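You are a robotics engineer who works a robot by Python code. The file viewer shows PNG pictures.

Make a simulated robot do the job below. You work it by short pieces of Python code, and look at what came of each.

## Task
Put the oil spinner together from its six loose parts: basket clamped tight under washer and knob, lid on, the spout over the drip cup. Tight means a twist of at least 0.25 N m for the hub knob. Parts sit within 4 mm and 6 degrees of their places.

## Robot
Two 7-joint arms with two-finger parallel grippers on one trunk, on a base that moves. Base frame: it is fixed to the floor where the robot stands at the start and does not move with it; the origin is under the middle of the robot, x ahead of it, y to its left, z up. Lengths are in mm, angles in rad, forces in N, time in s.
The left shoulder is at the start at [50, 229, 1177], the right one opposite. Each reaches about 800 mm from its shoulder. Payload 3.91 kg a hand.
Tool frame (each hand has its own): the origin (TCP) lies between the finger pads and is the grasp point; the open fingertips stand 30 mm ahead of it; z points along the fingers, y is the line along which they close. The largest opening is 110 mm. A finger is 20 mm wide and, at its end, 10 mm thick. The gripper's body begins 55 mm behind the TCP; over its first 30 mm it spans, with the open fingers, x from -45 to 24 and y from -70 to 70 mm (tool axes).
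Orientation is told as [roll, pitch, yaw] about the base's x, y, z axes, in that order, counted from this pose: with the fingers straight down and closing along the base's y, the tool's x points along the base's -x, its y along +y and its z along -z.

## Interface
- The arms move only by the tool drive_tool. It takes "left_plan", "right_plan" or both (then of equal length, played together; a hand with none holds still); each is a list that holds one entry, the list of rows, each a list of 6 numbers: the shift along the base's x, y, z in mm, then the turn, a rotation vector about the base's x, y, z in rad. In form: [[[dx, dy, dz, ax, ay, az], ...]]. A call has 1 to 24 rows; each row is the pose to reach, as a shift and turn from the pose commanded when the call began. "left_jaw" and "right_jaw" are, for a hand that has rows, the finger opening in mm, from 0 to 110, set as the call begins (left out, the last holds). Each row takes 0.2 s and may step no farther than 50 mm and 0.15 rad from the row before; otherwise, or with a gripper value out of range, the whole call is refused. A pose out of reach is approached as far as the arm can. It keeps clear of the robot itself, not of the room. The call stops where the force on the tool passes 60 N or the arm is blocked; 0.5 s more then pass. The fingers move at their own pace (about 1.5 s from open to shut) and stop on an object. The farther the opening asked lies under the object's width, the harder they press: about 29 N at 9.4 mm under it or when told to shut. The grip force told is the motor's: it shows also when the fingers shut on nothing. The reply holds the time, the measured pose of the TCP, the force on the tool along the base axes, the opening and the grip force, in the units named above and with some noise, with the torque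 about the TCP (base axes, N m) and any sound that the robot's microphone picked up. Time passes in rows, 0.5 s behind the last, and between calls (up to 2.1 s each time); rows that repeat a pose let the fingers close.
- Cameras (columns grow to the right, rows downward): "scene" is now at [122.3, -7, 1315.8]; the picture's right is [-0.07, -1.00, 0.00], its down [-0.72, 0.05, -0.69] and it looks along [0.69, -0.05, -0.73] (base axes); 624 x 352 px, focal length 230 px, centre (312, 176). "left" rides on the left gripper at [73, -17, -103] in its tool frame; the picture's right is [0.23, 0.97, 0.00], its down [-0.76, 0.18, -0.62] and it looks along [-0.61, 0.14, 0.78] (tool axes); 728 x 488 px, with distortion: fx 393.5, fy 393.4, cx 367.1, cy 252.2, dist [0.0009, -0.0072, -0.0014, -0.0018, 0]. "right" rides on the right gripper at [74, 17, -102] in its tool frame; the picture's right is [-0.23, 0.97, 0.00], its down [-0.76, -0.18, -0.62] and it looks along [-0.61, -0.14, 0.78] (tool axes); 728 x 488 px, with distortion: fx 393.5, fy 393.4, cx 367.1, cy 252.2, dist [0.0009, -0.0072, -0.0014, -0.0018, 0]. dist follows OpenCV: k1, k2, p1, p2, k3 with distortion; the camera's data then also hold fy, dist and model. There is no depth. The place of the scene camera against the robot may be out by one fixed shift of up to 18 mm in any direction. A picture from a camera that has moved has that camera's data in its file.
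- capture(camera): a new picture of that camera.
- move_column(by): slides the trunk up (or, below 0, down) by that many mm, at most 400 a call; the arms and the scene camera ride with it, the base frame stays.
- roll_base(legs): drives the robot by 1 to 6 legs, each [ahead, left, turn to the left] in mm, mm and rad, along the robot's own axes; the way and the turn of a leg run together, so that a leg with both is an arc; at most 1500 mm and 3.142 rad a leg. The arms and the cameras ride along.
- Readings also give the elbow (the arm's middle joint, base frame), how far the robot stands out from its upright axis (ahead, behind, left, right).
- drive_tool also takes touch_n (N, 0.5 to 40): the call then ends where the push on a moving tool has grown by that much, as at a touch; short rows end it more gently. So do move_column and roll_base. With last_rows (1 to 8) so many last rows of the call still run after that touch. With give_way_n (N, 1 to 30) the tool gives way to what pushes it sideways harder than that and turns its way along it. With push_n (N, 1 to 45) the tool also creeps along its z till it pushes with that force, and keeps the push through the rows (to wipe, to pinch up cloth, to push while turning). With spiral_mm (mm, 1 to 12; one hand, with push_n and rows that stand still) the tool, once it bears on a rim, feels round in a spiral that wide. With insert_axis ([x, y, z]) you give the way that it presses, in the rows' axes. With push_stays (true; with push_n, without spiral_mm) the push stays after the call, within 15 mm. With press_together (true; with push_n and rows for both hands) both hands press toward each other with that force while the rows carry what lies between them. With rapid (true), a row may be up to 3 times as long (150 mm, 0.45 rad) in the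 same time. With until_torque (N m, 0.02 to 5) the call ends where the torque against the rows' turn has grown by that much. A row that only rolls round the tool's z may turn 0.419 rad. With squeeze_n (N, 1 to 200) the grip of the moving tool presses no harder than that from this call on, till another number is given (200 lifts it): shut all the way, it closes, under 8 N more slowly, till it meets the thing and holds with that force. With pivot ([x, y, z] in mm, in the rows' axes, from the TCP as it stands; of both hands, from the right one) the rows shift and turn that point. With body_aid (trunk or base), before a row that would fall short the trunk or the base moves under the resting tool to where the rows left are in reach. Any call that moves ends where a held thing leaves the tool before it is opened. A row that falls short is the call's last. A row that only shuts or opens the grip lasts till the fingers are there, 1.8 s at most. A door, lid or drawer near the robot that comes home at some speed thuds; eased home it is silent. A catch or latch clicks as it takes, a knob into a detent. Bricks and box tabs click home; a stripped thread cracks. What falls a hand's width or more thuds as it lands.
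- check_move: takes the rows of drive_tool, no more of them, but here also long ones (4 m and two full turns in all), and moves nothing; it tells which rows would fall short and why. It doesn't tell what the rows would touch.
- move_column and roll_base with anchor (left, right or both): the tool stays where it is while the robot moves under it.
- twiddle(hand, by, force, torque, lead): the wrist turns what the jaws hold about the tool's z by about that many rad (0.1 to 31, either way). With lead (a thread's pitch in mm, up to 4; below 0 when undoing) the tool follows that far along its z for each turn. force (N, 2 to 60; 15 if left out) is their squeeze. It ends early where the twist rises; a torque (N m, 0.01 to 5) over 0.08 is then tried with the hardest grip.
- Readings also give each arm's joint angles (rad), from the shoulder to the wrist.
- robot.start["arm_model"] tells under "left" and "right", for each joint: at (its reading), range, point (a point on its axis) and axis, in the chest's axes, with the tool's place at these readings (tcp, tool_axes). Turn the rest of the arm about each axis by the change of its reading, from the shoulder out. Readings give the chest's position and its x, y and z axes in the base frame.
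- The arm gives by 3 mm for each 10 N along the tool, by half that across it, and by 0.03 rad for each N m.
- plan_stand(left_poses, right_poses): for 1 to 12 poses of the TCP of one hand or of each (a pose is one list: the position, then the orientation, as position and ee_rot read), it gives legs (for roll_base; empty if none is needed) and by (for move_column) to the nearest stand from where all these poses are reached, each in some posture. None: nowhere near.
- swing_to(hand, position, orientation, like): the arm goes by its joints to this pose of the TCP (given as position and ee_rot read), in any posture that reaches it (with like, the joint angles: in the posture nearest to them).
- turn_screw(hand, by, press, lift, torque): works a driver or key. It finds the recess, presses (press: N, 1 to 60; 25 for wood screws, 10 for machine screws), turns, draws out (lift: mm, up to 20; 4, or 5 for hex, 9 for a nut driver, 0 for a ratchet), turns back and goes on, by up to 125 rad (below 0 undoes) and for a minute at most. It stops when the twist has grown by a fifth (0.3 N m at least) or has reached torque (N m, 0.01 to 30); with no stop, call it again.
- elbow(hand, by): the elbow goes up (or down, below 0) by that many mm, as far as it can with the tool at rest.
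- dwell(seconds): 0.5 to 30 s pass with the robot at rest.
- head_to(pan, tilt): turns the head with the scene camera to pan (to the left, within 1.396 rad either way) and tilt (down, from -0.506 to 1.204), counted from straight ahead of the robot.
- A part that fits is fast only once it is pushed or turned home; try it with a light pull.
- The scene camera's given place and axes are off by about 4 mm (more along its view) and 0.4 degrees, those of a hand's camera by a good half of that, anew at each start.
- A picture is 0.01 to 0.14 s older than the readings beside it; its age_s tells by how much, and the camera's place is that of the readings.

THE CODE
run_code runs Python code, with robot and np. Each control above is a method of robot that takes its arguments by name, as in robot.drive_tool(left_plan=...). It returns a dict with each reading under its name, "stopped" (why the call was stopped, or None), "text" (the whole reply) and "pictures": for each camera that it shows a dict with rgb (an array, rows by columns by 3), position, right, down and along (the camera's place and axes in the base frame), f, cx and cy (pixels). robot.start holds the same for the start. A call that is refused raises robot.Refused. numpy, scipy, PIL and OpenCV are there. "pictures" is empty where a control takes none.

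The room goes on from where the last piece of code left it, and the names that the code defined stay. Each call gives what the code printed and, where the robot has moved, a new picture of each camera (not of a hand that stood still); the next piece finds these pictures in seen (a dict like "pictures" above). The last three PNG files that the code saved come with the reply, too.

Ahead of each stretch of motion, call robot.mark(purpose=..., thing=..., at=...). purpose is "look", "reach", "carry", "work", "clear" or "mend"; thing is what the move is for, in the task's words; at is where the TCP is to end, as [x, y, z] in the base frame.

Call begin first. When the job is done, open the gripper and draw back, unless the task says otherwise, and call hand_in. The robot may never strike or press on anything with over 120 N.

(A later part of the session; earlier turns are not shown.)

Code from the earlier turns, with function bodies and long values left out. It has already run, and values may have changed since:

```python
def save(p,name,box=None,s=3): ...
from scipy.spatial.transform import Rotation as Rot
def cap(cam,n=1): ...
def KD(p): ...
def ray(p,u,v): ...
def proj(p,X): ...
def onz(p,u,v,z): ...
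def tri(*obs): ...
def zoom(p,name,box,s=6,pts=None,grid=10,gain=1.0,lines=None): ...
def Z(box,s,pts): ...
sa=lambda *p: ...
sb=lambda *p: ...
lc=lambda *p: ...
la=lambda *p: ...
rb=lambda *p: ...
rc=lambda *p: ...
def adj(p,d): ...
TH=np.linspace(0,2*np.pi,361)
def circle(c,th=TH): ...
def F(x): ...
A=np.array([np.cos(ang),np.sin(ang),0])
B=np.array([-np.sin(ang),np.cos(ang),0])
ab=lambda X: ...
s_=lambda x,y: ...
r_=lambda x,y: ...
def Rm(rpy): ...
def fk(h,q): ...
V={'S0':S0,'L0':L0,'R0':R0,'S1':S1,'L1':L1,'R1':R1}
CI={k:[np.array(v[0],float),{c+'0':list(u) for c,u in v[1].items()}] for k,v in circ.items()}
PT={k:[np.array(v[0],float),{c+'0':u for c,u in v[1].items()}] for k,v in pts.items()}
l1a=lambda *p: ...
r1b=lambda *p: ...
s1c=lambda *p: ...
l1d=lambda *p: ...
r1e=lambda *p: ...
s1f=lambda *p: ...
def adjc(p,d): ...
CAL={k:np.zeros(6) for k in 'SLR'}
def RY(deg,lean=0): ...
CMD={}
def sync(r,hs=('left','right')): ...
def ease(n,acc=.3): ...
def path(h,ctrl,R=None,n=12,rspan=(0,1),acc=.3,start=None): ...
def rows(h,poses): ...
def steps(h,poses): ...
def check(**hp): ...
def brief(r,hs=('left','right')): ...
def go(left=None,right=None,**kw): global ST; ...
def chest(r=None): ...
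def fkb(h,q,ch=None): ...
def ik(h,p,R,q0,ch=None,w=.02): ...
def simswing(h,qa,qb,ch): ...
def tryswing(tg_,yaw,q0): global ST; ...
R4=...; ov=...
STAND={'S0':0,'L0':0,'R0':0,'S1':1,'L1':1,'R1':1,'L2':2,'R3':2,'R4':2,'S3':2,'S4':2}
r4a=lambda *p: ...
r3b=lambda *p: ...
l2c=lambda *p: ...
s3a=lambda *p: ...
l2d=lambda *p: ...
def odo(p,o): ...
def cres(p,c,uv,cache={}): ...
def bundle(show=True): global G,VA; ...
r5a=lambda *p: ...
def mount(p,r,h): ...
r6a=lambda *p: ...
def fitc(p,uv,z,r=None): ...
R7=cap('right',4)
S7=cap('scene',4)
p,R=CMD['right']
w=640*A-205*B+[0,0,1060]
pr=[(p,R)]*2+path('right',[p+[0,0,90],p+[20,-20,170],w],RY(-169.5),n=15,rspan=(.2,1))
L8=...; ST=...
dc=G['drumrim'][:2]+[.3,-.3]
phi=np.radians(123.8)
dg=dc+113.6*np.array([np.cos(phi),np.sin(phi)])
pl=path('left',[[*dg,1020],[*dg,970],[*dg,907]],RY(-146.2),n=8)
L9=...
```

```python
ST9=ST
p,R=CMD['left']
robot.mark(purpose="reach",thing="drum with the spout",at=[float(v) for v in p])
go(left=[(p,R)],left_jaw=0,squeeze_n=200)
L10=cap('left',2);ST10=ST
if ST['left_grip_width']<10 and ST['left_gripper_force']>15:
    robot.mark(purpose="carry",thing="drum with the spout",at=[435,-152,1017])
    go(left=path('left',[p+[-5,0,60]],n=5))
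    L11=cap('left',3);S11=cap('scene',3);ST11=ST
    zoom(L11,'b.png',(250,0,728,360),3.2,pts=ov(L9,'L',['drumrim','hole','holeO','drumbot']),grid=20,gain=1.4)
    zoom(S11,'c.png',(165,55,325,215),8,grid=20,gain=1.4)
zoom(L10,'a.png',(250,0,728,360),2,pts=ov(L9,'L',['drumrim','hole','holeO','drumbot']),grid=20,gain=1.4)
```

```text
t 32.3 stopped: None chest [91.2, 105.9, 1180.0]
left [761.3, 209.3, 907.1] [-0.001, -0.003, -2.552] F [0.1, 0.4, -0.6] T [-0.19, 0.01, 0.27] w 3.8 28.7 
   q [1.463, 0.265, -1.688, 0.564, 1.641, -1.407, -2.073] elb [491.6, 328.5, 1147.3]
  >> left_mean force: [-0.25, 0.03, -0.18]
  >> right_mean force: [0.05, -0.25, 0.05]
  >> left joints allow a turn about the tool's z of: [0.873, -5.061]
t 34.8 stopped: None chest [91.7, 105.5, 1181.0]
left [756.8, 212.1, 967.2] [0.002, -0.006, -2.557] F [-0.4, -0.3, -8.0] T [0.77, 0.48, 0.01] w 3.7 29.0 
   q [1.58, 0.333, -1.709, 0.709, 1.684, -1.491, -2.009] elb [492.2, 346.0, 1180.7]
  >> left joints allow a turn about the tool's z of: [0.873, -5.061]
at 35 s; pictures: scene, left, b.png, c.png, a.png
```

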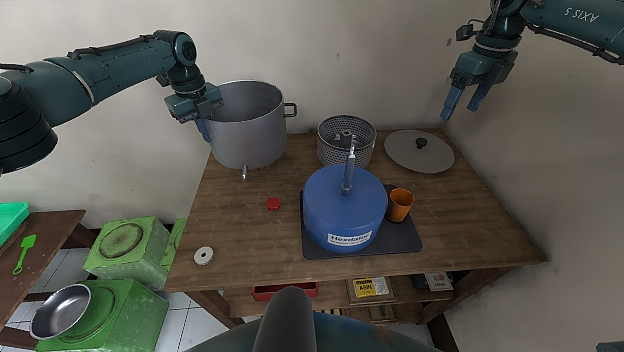

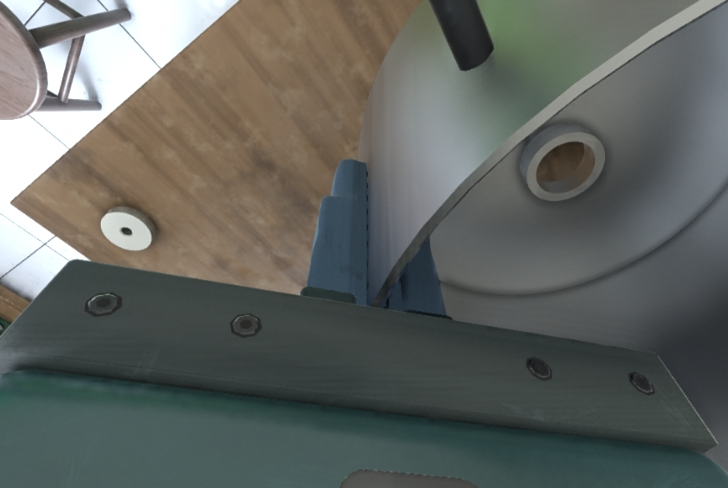

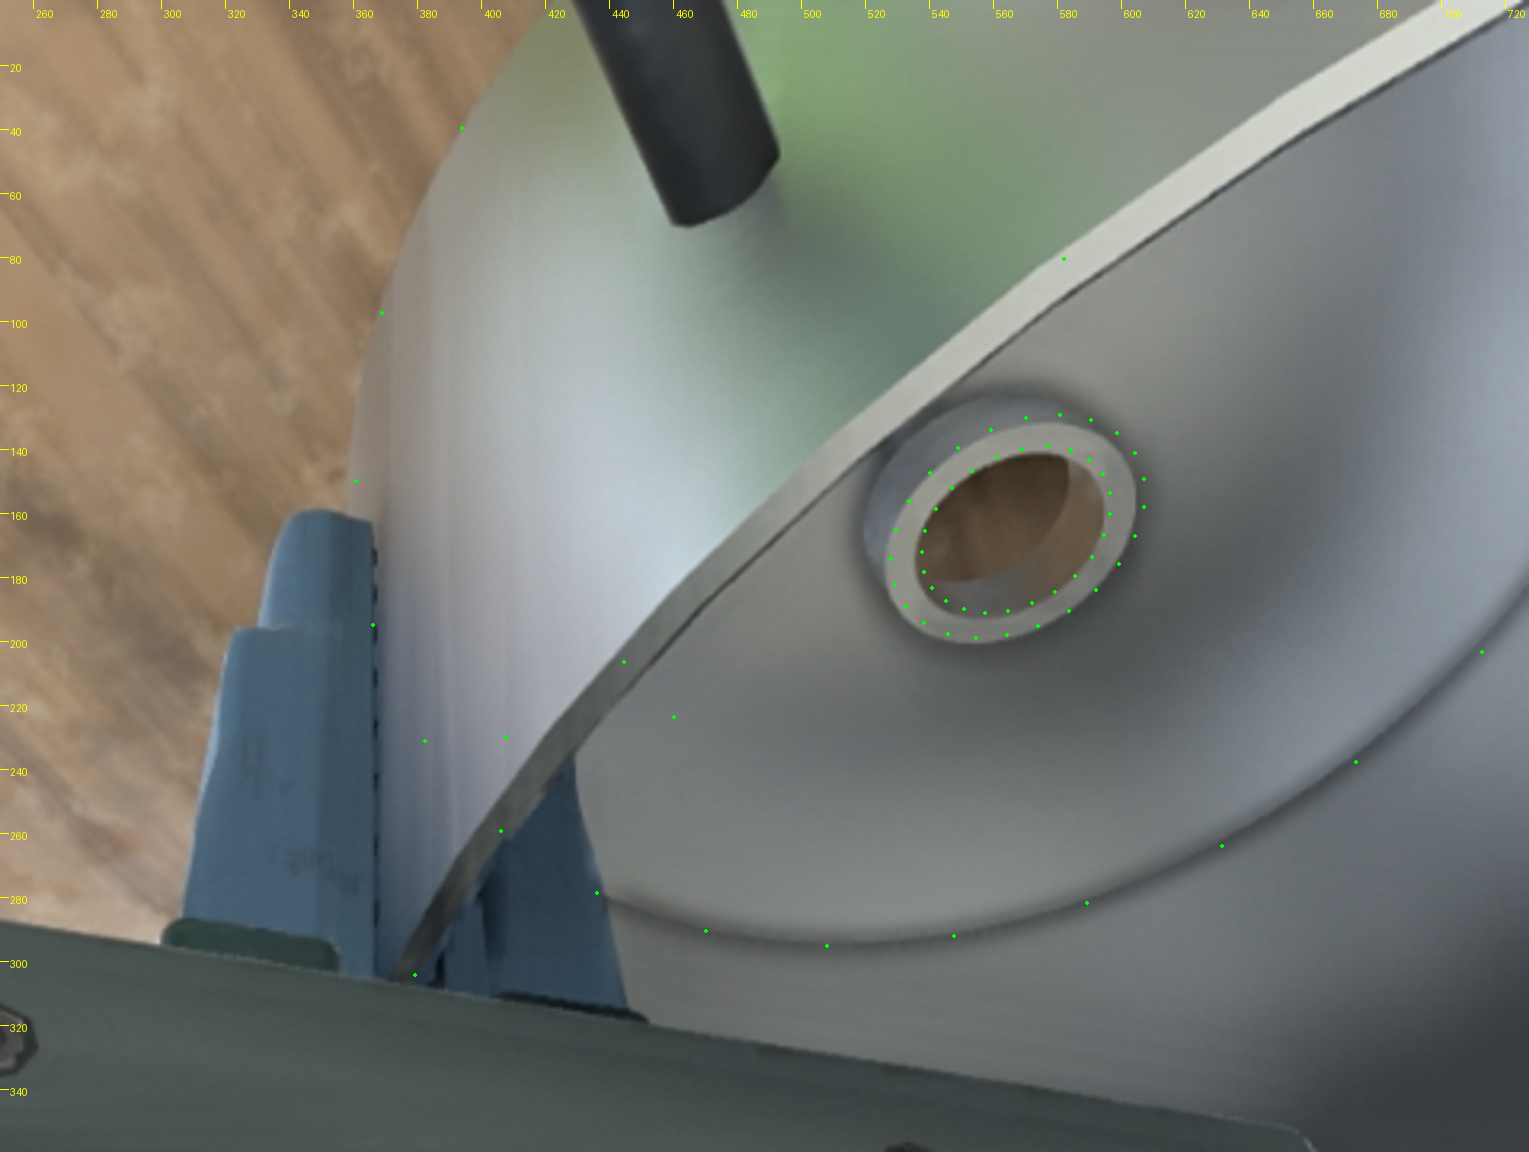

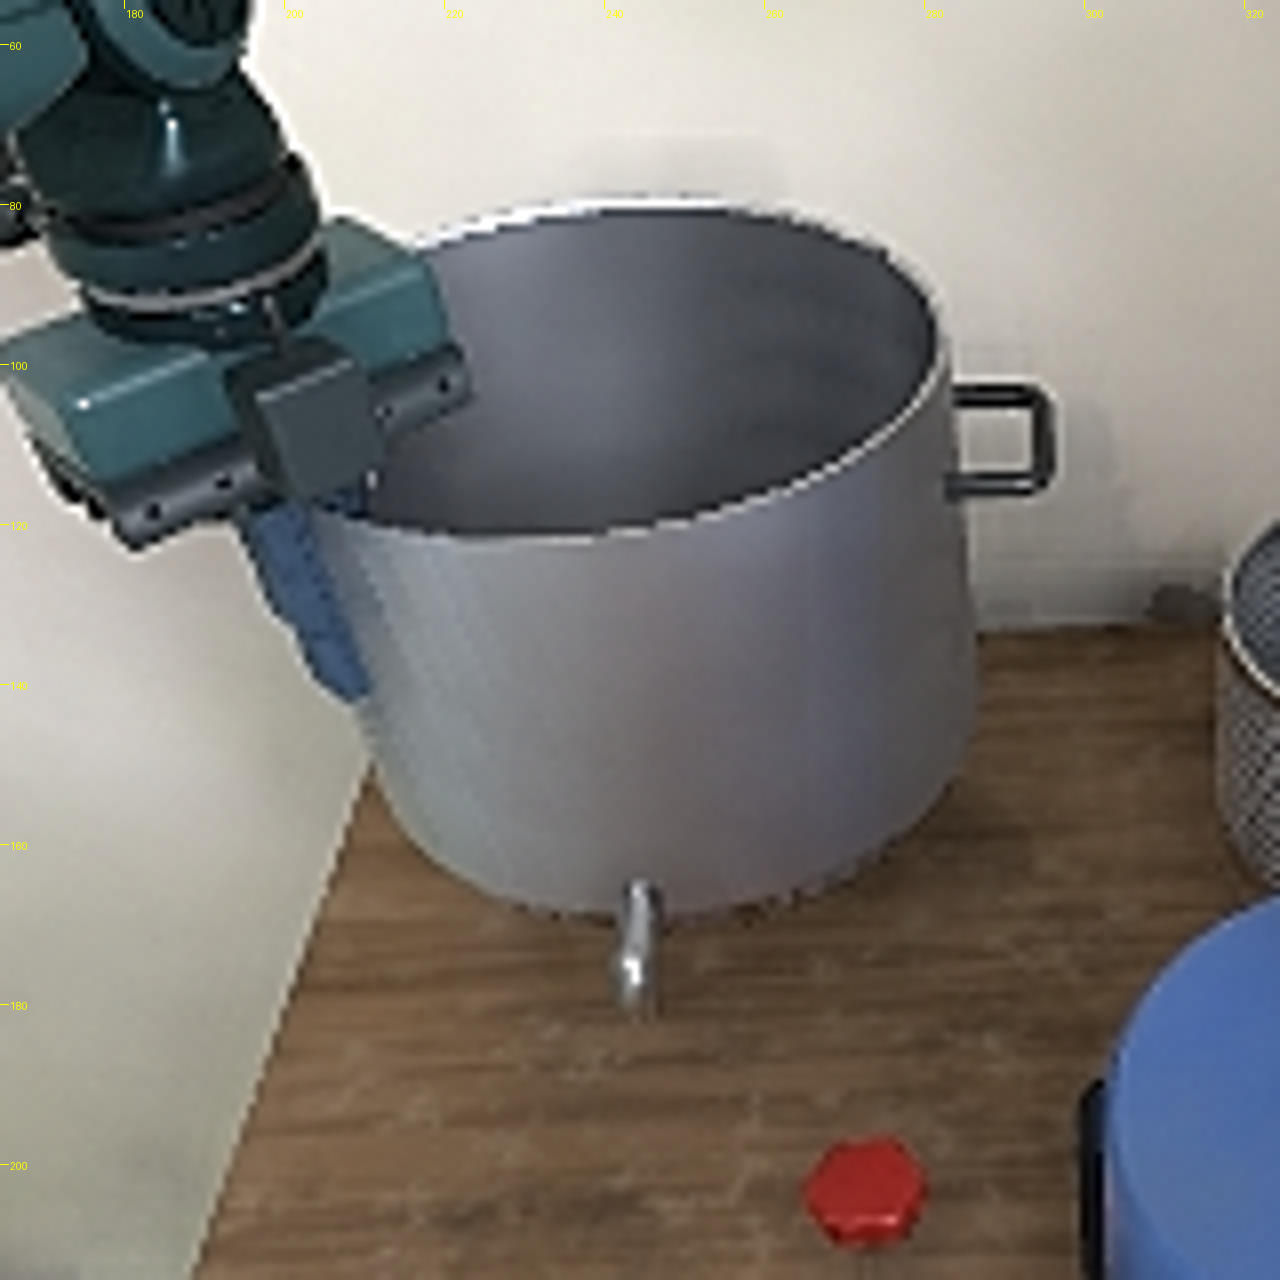

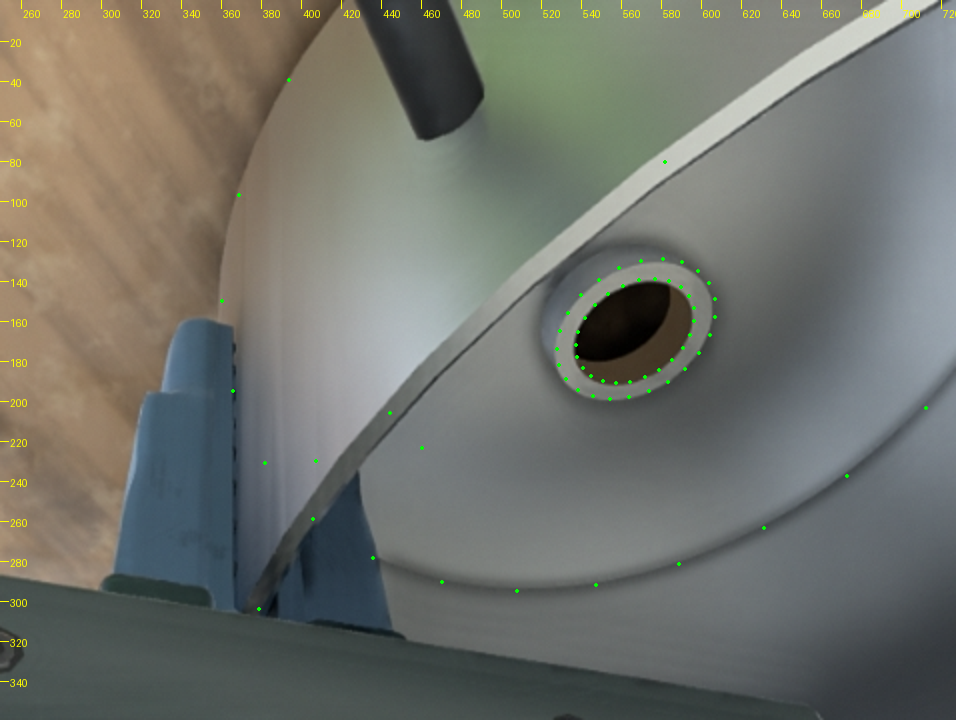

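```python
def dirn(X,c): return round(float(np.degrees(np.arctan2(X[1]-c[1],X[0]-c[0]))),1)
X,e=tri((VA['L1'],*l1a((769,468))[0]),(VA['L0'],*lc((702,715))[0]),(VA['R3'],*r3b((1313,420))[0]),(VA['L2'],*l2c((166,803))[0]));print('spout bend',X,e,dirn(X,dc),np.linalg.norm(X[:2]-dc))
h1=onz(VA['L1'],*l1a((92,1050))[0],915);h2=onz(VA['L1'],*l1a((1153,1237))[0],915);print('handles',dirn(h1,dc),dirn(h2,dc))
sh=G['shafttop'][:2].copy();turn=dirn(G['ring'],sh)+360-168.8;print(sh,turn)
offD=RY(-146.4).inv().apply([64.2,-94.2,0])*(113.3/114)
p,R=CMD['left'];c0=p+R.apply(offD)
cp=path('left',[c0+[-25,0,110],[660,60,1185],[*sh,1184]],RY(-146.4+turn),n=22,acc=.3,rspan=(.1,1),start=(c0,R))
pl=[(c-R_.apply(offD),R_) for c,R_ in cp]
print([(round(np.linalg.norm(c[:2]-sh)),round(c[2]-128)) for c,_ in cp])
if check(left=pl):
    robot.mark(purpose="carry",thing="drum with the spout",at=[float(pl[-1][0][0]),float(pl[-1][0][1]),1012])
    go(left=pl)
    L12=cap('left',3);S12=cap('scene',3);R12=cap('right',2);ST12=ST
    def drumpts(r):
        R=Rot.from_euler('xyz',r['left_ee_rot']);c=np.array(r['left_position'])
        return np.vstack([c+R.apply(offD+circle([0,0,z-907,rad],TH[::10])) for z,rad in ((944.5,113.6),(790,115),(806.5,15.9))])
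    zoom(L12,'a.png',(250,0,728,360),3,pts=np.vstack([ov(L12,'L',['shafttop','basetop','ring']),proj(adjc(L12,CAL['L']),drumpts(ST))]),grid=20,gain=1.4)
    zoom(S12,'b.png',(260,0,460,260),5,pts=np.vstack([ov(S12,'S',['shafttop','basetop','ring']),proj(adjc(S12,CAL['S']),drumpts(ST))]),grid=20,gain=1.4)
```

```text
spout bend [680.97 142.44 798.99] [0.6, 0.4, 0.8, 1.0] 169.3 147.1998040156312
handles -102.2 82.0
[528.77 -87.44] 90.89999999999998
[(356, 841), (355, 848), (352, 859), (348, 875), (342, 895), (332, 918), (318, 944), (301, 968), (281, 990), (258, 1009), (231, 1023), (203, 1034), (173, 1041), (143, 1047), (113, 1051), (83, 1054), (58, 1055), (37, 1056), (21, 1056), (9, 1056), (2, 1056), (0, 1056)]
left max step (np.float64(40.6), 0.114)
left hand would fall short: row 21, 22 (row 21: the arm would meet the robot's body; short by 7.0 mm and 0.017 rad; the last pose is in reach with the trunk moved by 50.0 mm; with body_aid the robot looks for a place from which the rows are in reach)
at 35 s; pictures: scene
```

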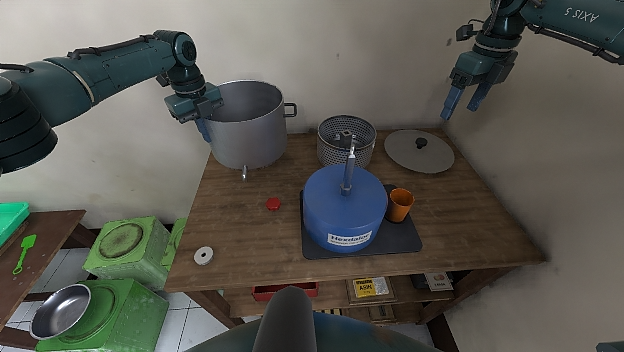

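```python
turn=90.4
def dpose(z,t,c=None): 
    R=RY(-146.4+t);return (np.r_[sh if c is None else c,z]-R.apply(offD),R)
cp=path('left',[c0+[-25,0,130],[680,70,1188],[*sh,1180]],RY(-146.4+turn-15),n=20,acc=.3,rspan=(.1,1),start=(c0,R))
pl=[(c-R_.apply(offD),R_) for c,R_ in cp]
print([(round(np.linalg.norm(c[:2]-sh)),round(c[2]-128)) for c,_ in cp])
ok=check(left=pl+[dpose(1130,turn-12),dpose(1090,turn-4),dpose(1060,turn),dpose(1005,turn)])
if ok and check(left=pl):
    robot.mark(purpose="carry",thing="drum with the spout",at=[float(v) for v in dpose(1012,turn)[0]])
    go(left=pl)
    L12=cap('left',3);S12=cap('scene',3);R12=cap('right',2);ST12=ST
    def drumpts(r):
        R=Rot.from_euler('xyz',r['left_ee_rot']);c=np.array(r['left_position'])
        return np.vstack([c+R.apply(offD+circle([0,0,z-907,rad],TH[::10])) for z,rad in ((944.5,113.6),(790,115),(806.5,15.9))])
    zoom(L12,'a.png',(250,0,728,360),3,pts=np.vstack([ov(L12,'L',['shafttop','basetop','ring']),proj(adjc(L12,CAL['L']),drumpts(ST))]),grid=20,gain=1.4)
    zoom(S12,'b.png',(260,0,460,260),5,pts=np.vstack([ov(S12,'S',['shafttop','basetop','ring']),proj(adjc(S12,CAL['S']),drumpts(ST))]),grid=20,gain=1.4)
```

```text
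[(356, 842), (355, 850), (352, 865), (348, 884), (341, 909), (330, 939), (315, 969), (296, 997), (270, 1019), (240, 1033), (206, 1042), (172, 1047), (138, 1051), (103, 1053), (72, 1053), (46, 1053), (26, 1053), (11, 1052), (3, 1052), (0, 1052)]
left max step (np.float64(55.0), 0.14)
every row is in reach
left max step (np.float64(44.6), 0.104)
every row is in reach
t 39.5 stopped: None chest [91.3, 105.0, 1180.9]
left [421.8, -126.7, 1180.2] [-0.005, -0.006, -1.243] F [1.0, -0.2, -8.4] T [-0.27, 0.87, -0.02] w 3.7 29.3 
   q [2.131, -0.284, -1.597, 1.091, 2.136, -1.648, 0.33] elb [406.9, 173.7, 1333.8]
  >> left joints allow a turn about the tool's z of: [3.316, -2.443]
at 40 s; pictures: scene, left, a.png, b.png
```

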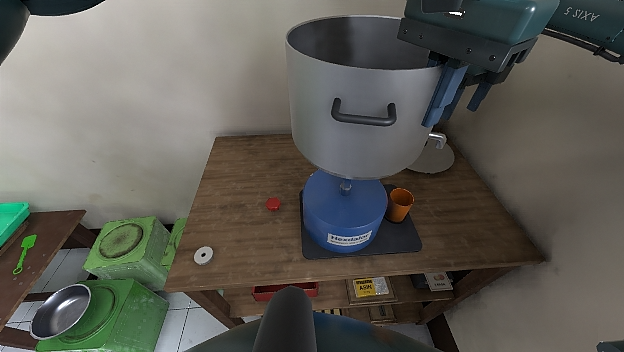

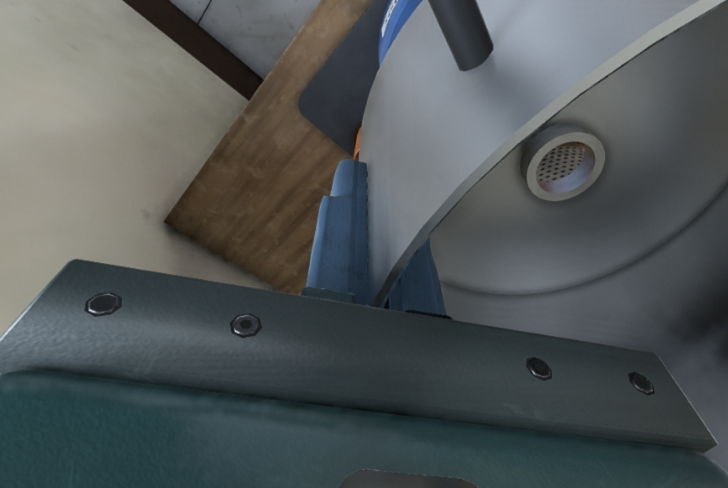

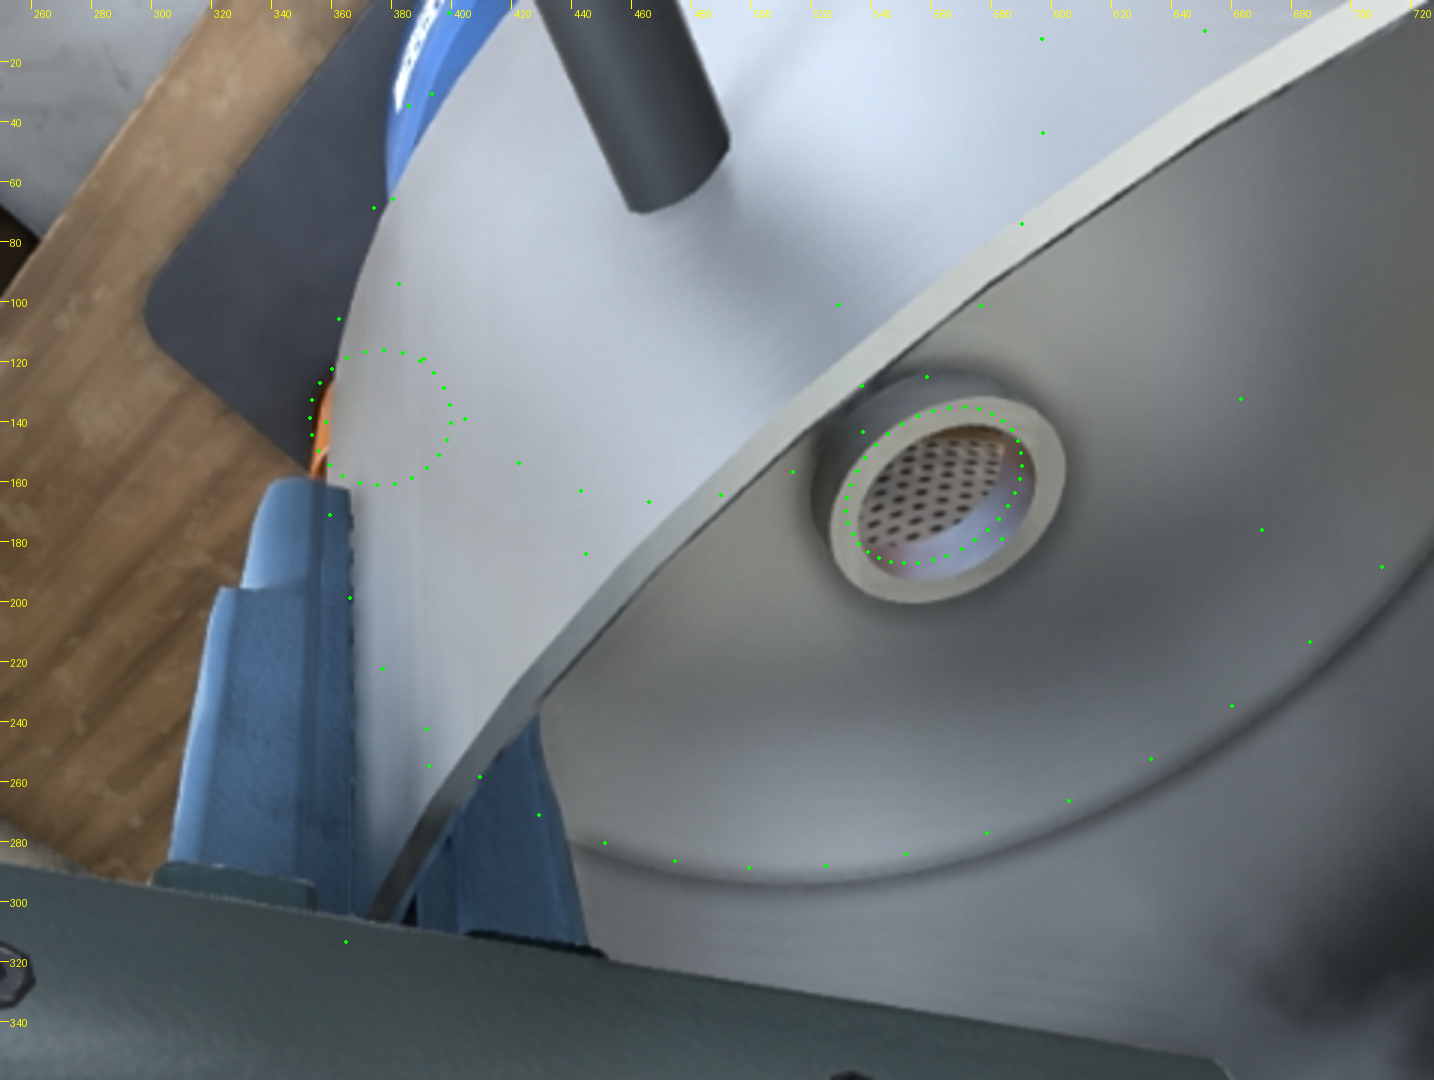

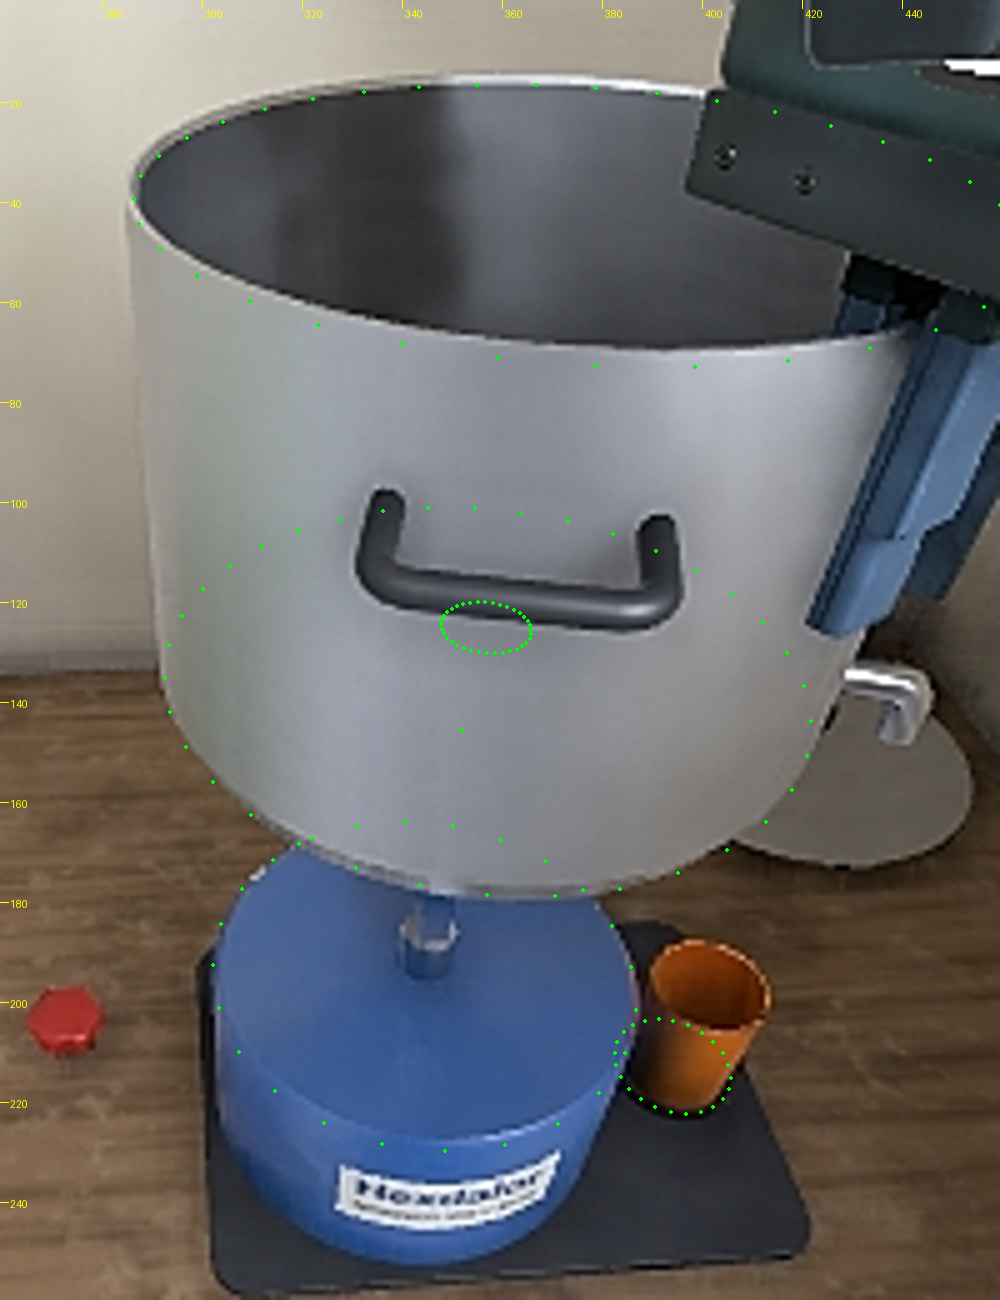

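```python
holeuv=Z((250,0),3,[(857,530),(880,470),(930,433),(975,425),(1020,442),(1035,477),(1012,535),(965,571),(920,580),(873,565)])
hc,e=fitc(adjc(L12,CAL['L']),holeuv,1079.5);print(hc,e,sh)
cc=sh+(sh-hc[:2])*.6
pl=[dpose(z,turn-15,cc) for z in (1175,1165,1155,1145,1135,1128)]
go(left=pl,touch_n=4)
L13=cap('left',3);ST13=ST
zoom(L13,'a.png',(500,105,640,225),9,pts=np.vstack([ov(L13,'L',['shafttop','sqNL','sqNR']),holeuv]),grid=10,gain=1.3)
```

```text
[532.8  -90.93  16.22] 0.15 [528.77 -87.44]
t 42.3 stopped: None chest [91.4, 105.1, 1181.0]
left [419.9, -124.2, 1128.4] [-0.002, -0.006, -1.242] F [-0.2, 0.4, -8.7] T [-0.28, 0.88, -0.04] w 3.7 29.2 
   q [2.058, -0.26, -1.655, 1.22, 2.084, -1.539, 0.389] elb [419.7, 178.1, 1317.2]
  >> left joints allow a turn about the tool's z of: [3.491, -2.443]
at 42 s; pictures: scene, left, a.png
```

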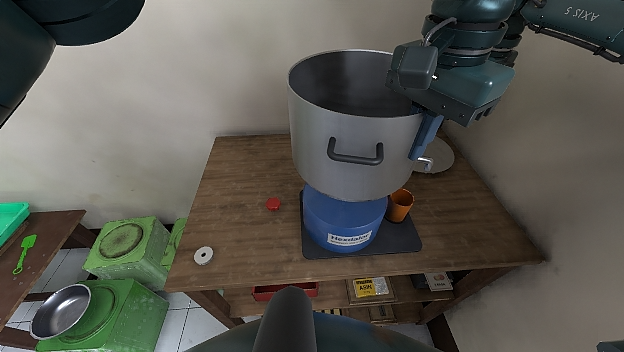

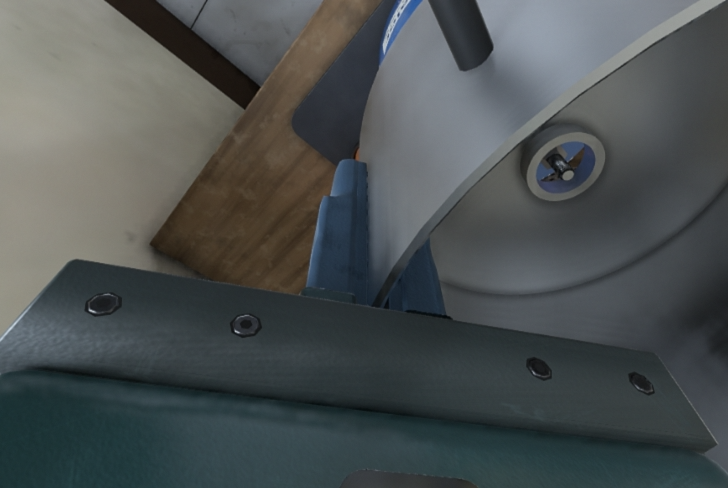

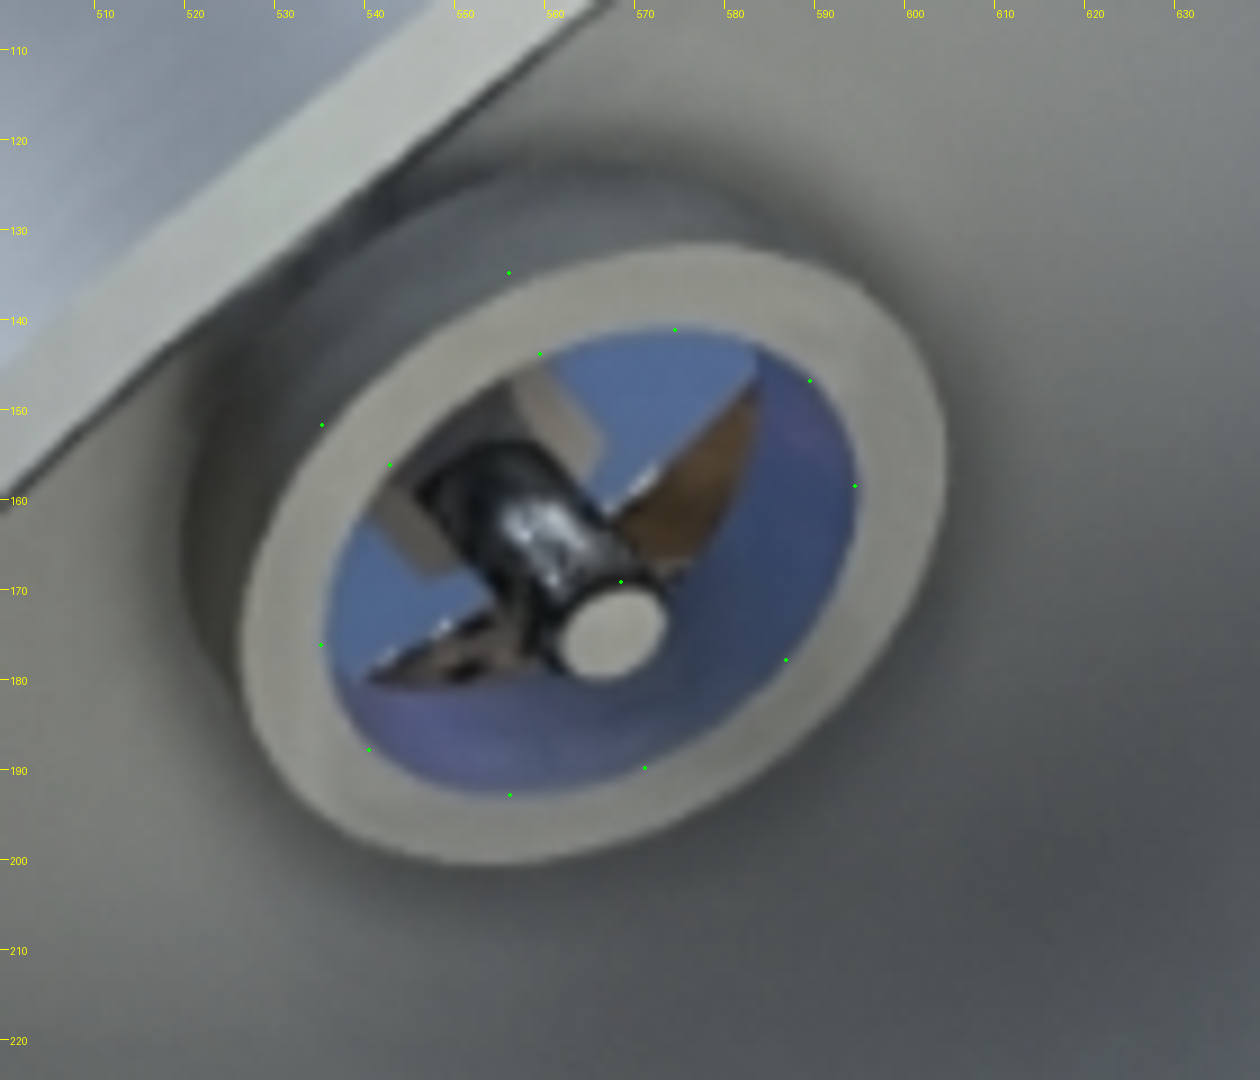

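```python
La=adjc(L13,CAL['L'])
st=onz(La,*Z((500,105),9,[(613,633)])[0],1032.8);hc,e=fitc(La,holeuv,1028);print(st,hc)
cc=cc+(st[:2]-hc[:2])*.5
s=ease(9,.35)
pl=[dpose(1128+(1036-1128)*a,turn-15+15*a,cc) for a in s]
if check(left=pl):
    go(left=pl)
    L14=cap('left',3);S14=cap('scene',3);R14=cap('right',3);ST14=ST
    zoom(L14,'a.png',(490,100,700,340),5,pts=np.vstack([ov(L14,'L',['shafttop','sqNL','sqNR','collar']),holeuv]),grid=10,gain=1.3)
    zoom(R14,'b.png',(0,40,320,330),4,grid=20,gain=1.1)
    zoom(S14,'c.png',(280,100,440,260),7,pts=np.vstack([ov(S14,'S',['shafttop','basetop','ring']),proj(adjc(S14,CAL['S']),drumpts(ST))]),grid=20,gain=1.4)
```

```text
[ 531.13  -90.06 1032.8 ] [529.89 -88.9   16.09]
left max step (np.float64(16.5), 0.045)
every row is in reach
t 45.6 stopped: None chest [91.4, 105.1, 1180.8]
left [435.3, -149.1, 1036.1] [0.002, -0.003, -0.979] F [0.3, 0.3, -7.9] T [-0.51, 0.78, -0.01] w 3.7 28.7 
   q [1.918, -0.363, -1.817, 1.133, 2.025, -1.389, 0.616] elb [424.1, 148.5, 1273.3]
  >> left joints allow a turn about the tool's z of: [3.665, -1.222]
at 46 s; pictures: scene, left, a.png, b.png, c.png
```

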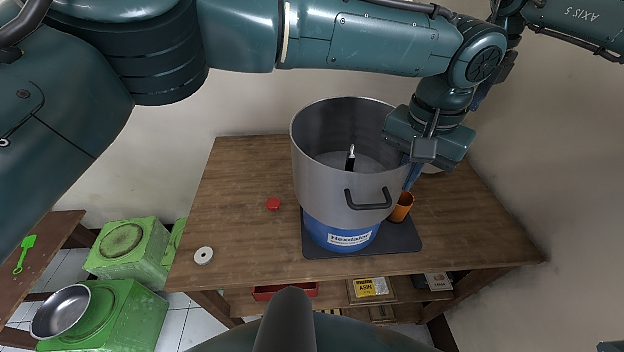

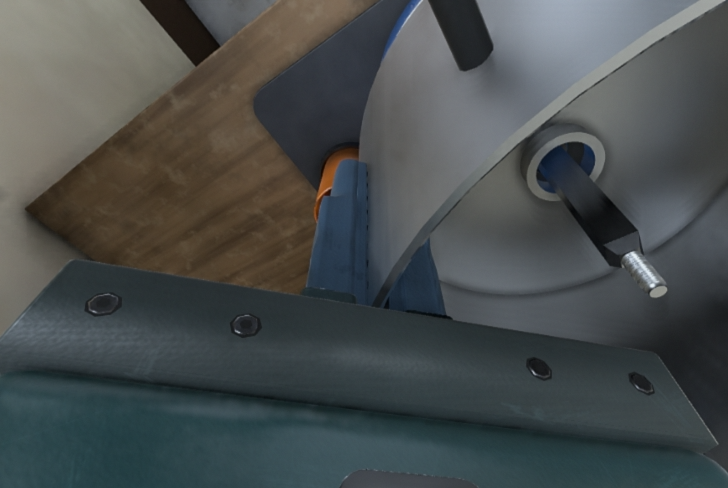

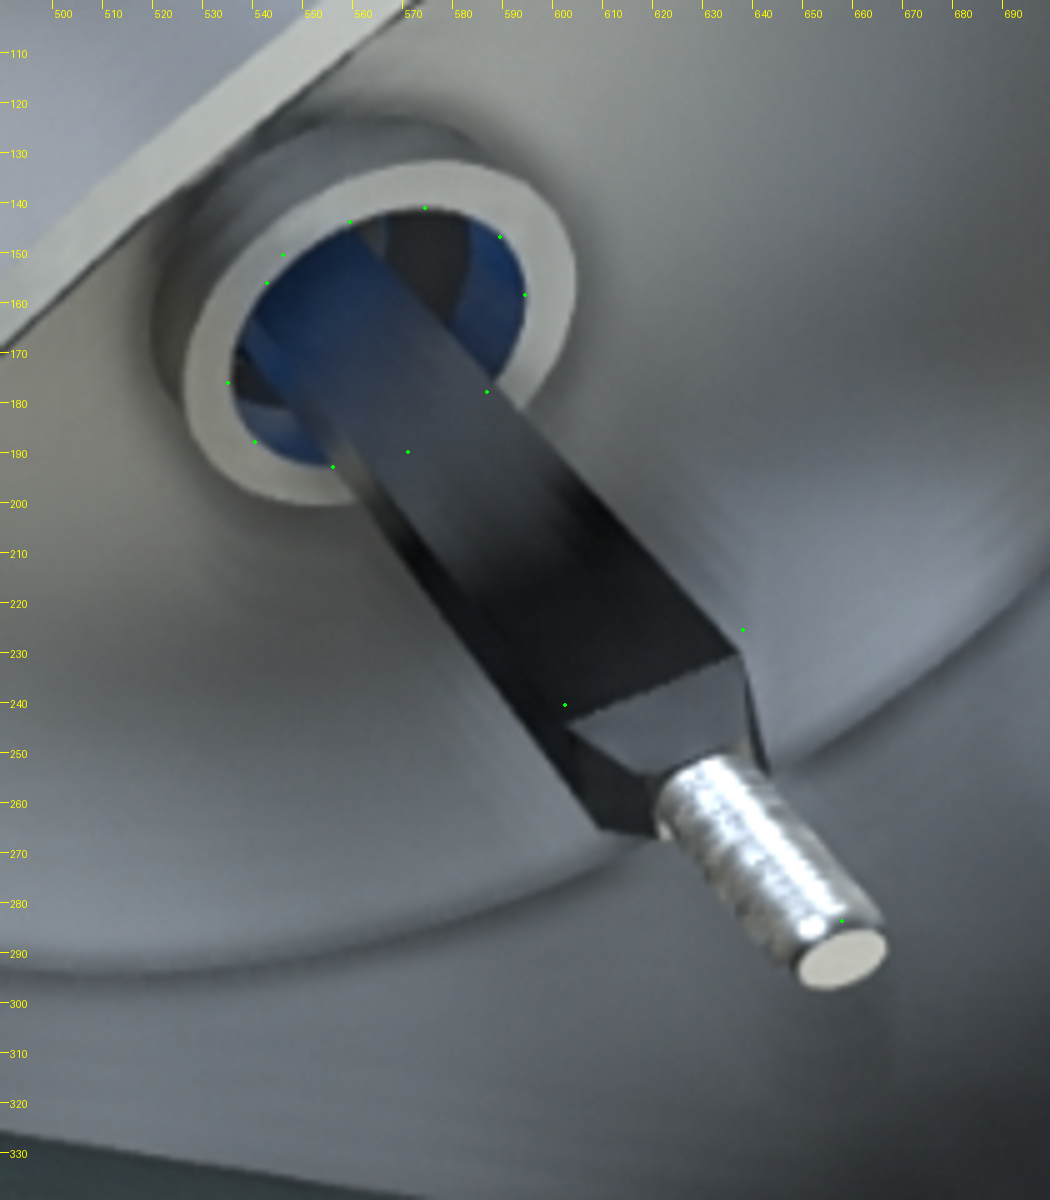

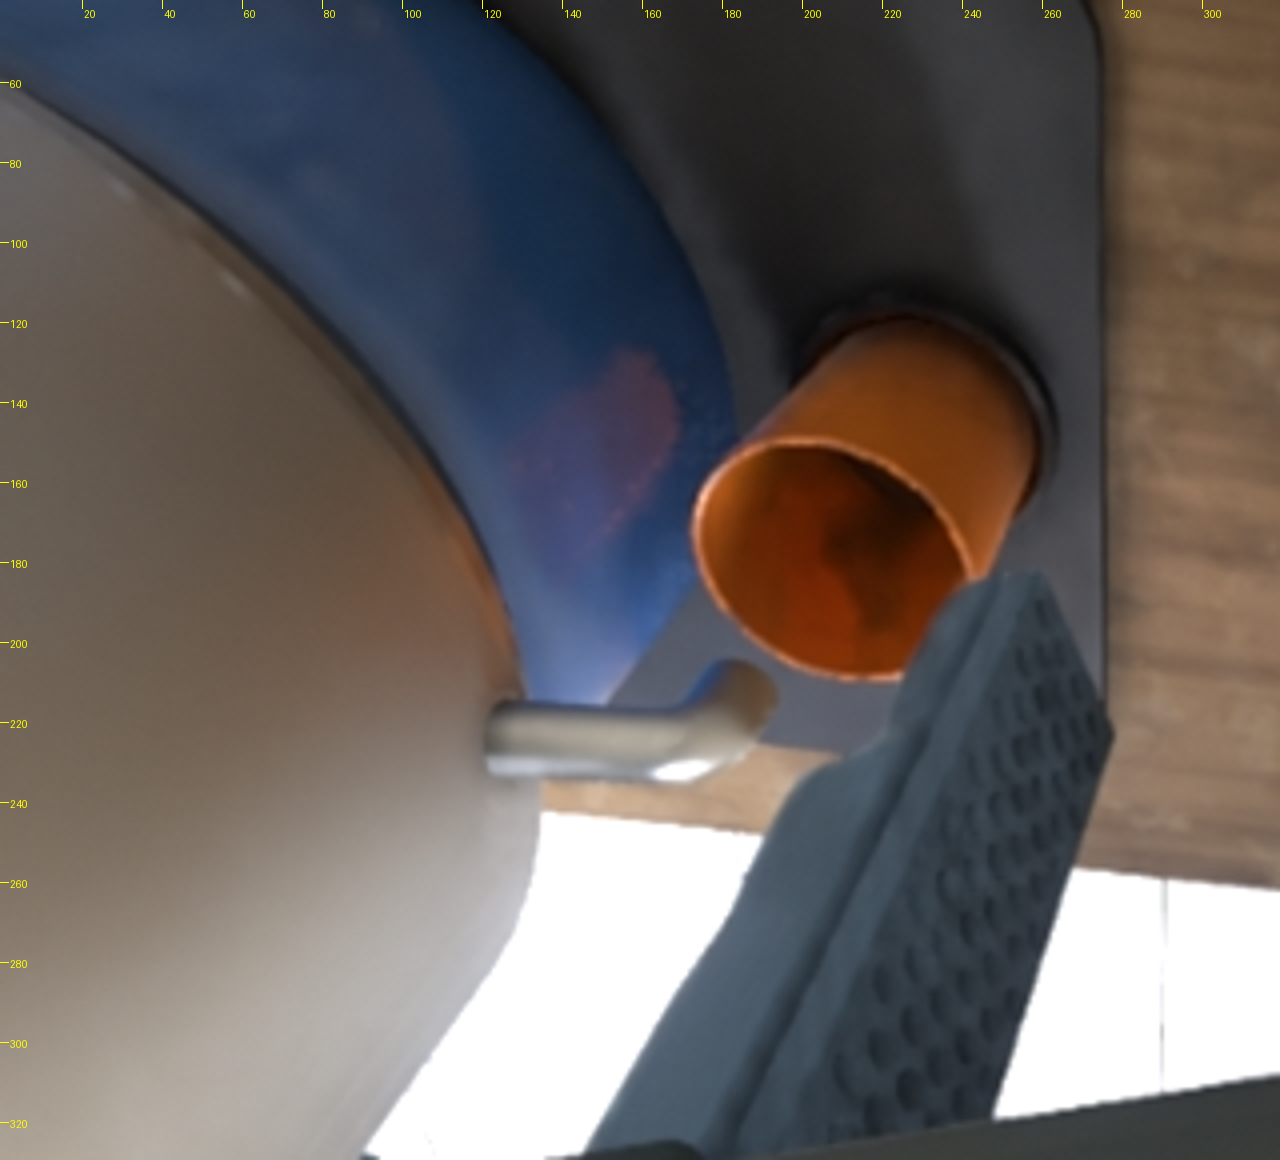

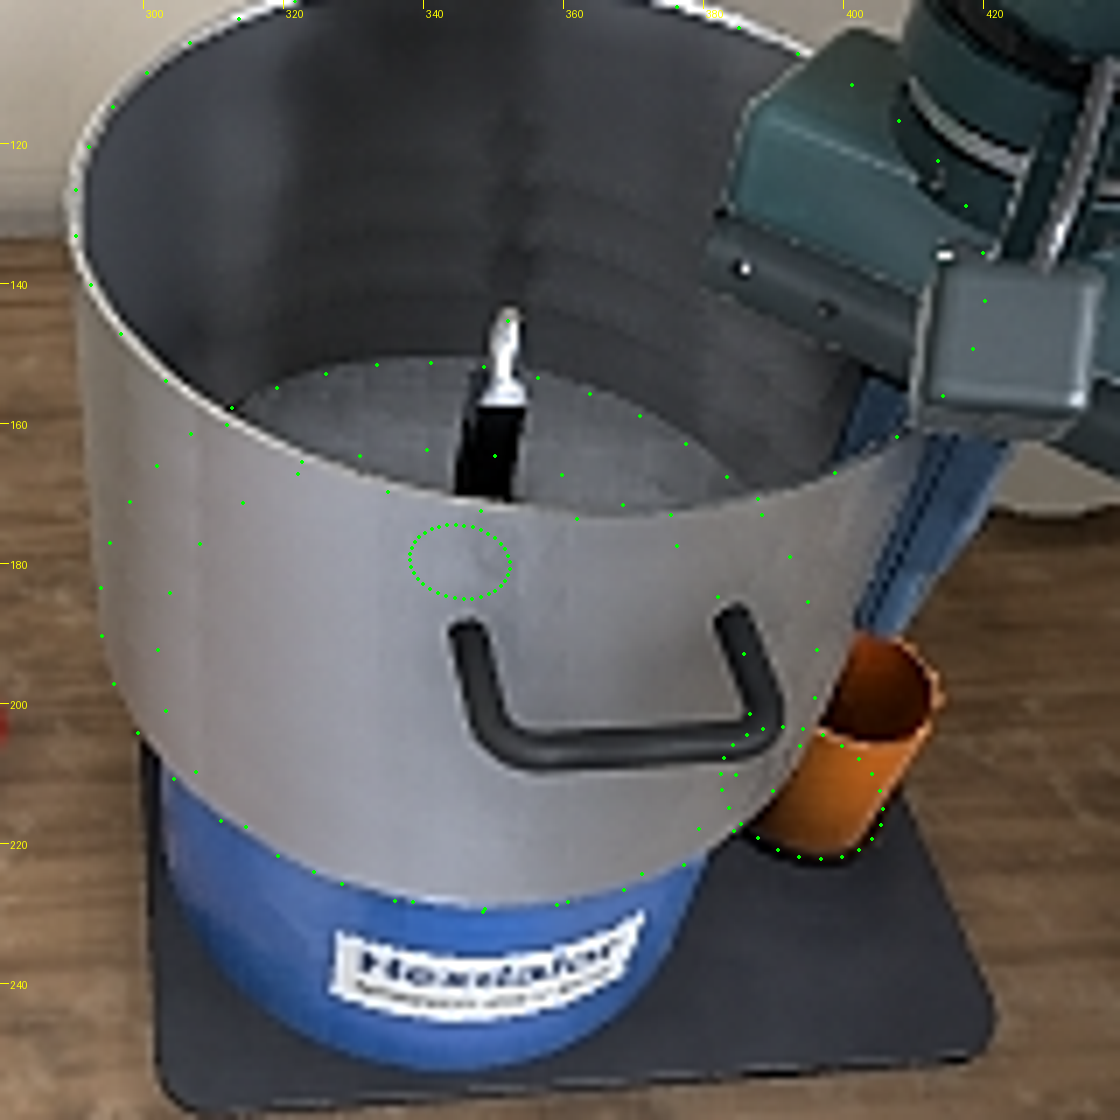

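```python
l14=lambda *p:Z((490,100),5,p); r14=lambda *p:Z((0,40),4,p); l8a=lambda *p:Z((250,0),3.2,p)
V.update(L8=L8,L9=L9,L13=L13,L14=L14,R14=R14,S14=S14)
for k in ('L8','L9','L13','L14','R14','S14'): STAND[k]=3
CUR=3
PT['shafttop'][1].update(L13=Z((500,105),9,[(613,633)])[0],L14=l14((842,959))[0],S14=Z((280,100),7,[(508,317)])[0])
PT['sqNL'][1].update(L14=l14((739,654))[0]);PT['sqNR'][1].update(L14=l14((565,724))[0])
PT['knob'][1].update(L8=l8a((366,816))[0])
CI['drumrim'][1].update(L8=l8a((800,35),(680,145),(560,310),(490,470),(466,630),(490,760),(560,875),(950,1011),(1100,984),(1300,912),(1500,780)),L9=l8a((1400,20),(1270,105),(1040,275),(850,420),(690,585),(550,748),(440,905)))
CI['hole'][1].update(L9=l8a((921,553),(946,495),(1000,457),(1048,446),(1092,460),(1111,505),(1092,557),(1035,603),(985,613),(940,596)),L8=l8a((799,362),(815,318),(872,289),(905,301),(918,333),(898,380),(845,405),(812,393)))
CI['ring'][1].update(R14=r14((830,325),(905,303),(975,325),(1025,372),(1050,435)))
bundle()
La=VA['L14'];print(fitc(La,holeuv,G['hole'][2]+128.4),onz(La,*l14((842,959))[0],G['shafttop'][2]))
q=[onz(La,*u,G['sqNL'][2]) for u in l14((598,828),(565,724),(739,654),(771,776))];print([(dirn(q[i+1],q[i]),np.linalg.norm(q[i+1]-q[i]).round(1)) for i in range(3)],np.mean(q,0))
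cup=fitc(VA['R14'],r14((697,530),(720,475),(800,441),(880,462),(940,510),(970,565),(890,677),(820,671),(750,632),(710,580)),859.5);print('cup',cup)
for u,z in (((735,700),911),((675,745),928),((510,738),928)): X=onz(VA['R14'],*r14(u)[0],z);print(X,dirn(X,G['shafttop']),np.linalg.norm(X[:2]-G['shafttop'][:2]))
print(dirn(G['ring'],G['shafttop']))
```

```text
144.51444323503384 734 {'S': array([-1.79,  1.56,  6.05, -1.08,  8.74, -2.48]), 'L': array([ 0.41,  0.22, -0.61, -1.78,  0.8 , -1.68]), 'R': array([ 1.59,  1.67,  1.86,  3.99, -1.78, -4.12])} {0: array([ 0.69, -0.63, -0.14]), 1: array([ 0.84,  0.78, -0.75]), 2: array([ 0.35, -1.52,  1.79]), 3: array([0., 0., 0.])}
cuprim [526.25 106.48 853.67  28.06]
drumrim [826.06 115.88 945.54 113.77]
drumbot [825.79 115.55 793.66 115.78]
basrim [ 770.18 -186.    884.74   91.18]
washer [511.36 261.3  787.77  21.78]
ring [ 502.74 -234.05  792.67   30.6 ]
lid [ 727.91 -451.44  789.22  118.29]
basetop [529.69 -88.13 889.99  99.17]
hole [825.85 115.73 808.69  15.81]
holeO [825.91 115.78 808.69  21.24]
cup2 [451.31  75.77 851.42  28.7 ]
washerhole [511.34 261.29 787.77]
shafttop [ 529.57  -88.12 1033.64]
hub [ 770.17 -186.01  877.08]
lab1 [ 434.82 -120.8   862.3 ]
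lab2 [ 434.41 -120.88  821.32]
knob [612.27  81.27 801.15]
collar [529.53 -88.24 914.53]
sqNL [ 524.25  -80.31 1007.72]
sqNR [ 521.62  -94.05 1007.92]
spoutroot [713.98 137.26 806.22]
(array([529.41, -85.63,  16.05]), np.float64(0.16)) [ 530.07  -88.27 1033.64]
[(169.4, np.float64(13.8)), (79.0, np.float64(13.8)), (-9.8, np.float64(15.5))] [ 530.02  -88.4  1007.72]
cup (array([ 500.06, -232.63,   28.36]), np.float64(0.29))
[ 499.62 -229.54  911.  ] -102.0 144.55595187266198
[ 501.2  -225.45  928.  ] -101.7 140.22866377897222
[ 503.93 -196.35  928.  ] -103.3 111.22797519726315
-100.4
at 46 s; pictures: none, as the robot has not moved
```

```python
cc=cc+[.5,-2.0]
pl=[dpose(z,turn+.5,cc) for z in (1033,1028,1023,1019,1015,1011,1008,1006,1004,1002,1000)]
if check(left=pl):
    go(left=pl,touch_n=5)
    L15=cap('left',3);S15=cap('scene',3);R15=cap('right',3);ST15=ST
    zoom(L15,'a.png',(490,100,728,380),4,pts=np.vstack([ov(L15,'L',['shafttop','sqNL','sqNR','collar']),holeuv]),grid=10,gain=1.5)
    zoom(R15,'b.png',(0,40,320,330),4,grid=20,gain=1.1)
```

```text
left max step (np.float64(5.0), 0.009)
every row is in reach
t 48.1 stopped: stopped in row 10 (left hand): the force on the tool changed by as much as was asked; the commanded pose now lies on the row's line, as far along as the tool got chest [91.3, 105.2, 1181.4]
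left [435.2, -153.1, 1006.8] [-0.001, -0.002, -0.969] F [0.4, -0.3, -7.0] T [-0.51, 0.59, -0.02] w 3.7 28.8 
   q [1.859, -0.38, -1.852, 1.122, 1.988, -1.351, 0.628] elb [426.0, 143.9, 1256.6]
  >> left joints allow a turn about the tool's z of: [3.665, -2.443]
  >> stopped in row 10 (left hand): the force on the tool changed by as much as was asked; the commanded pose now lies on the row's line, as far along as the tool got
at 48 s; pictures: scene, left, a.png, b.png
```

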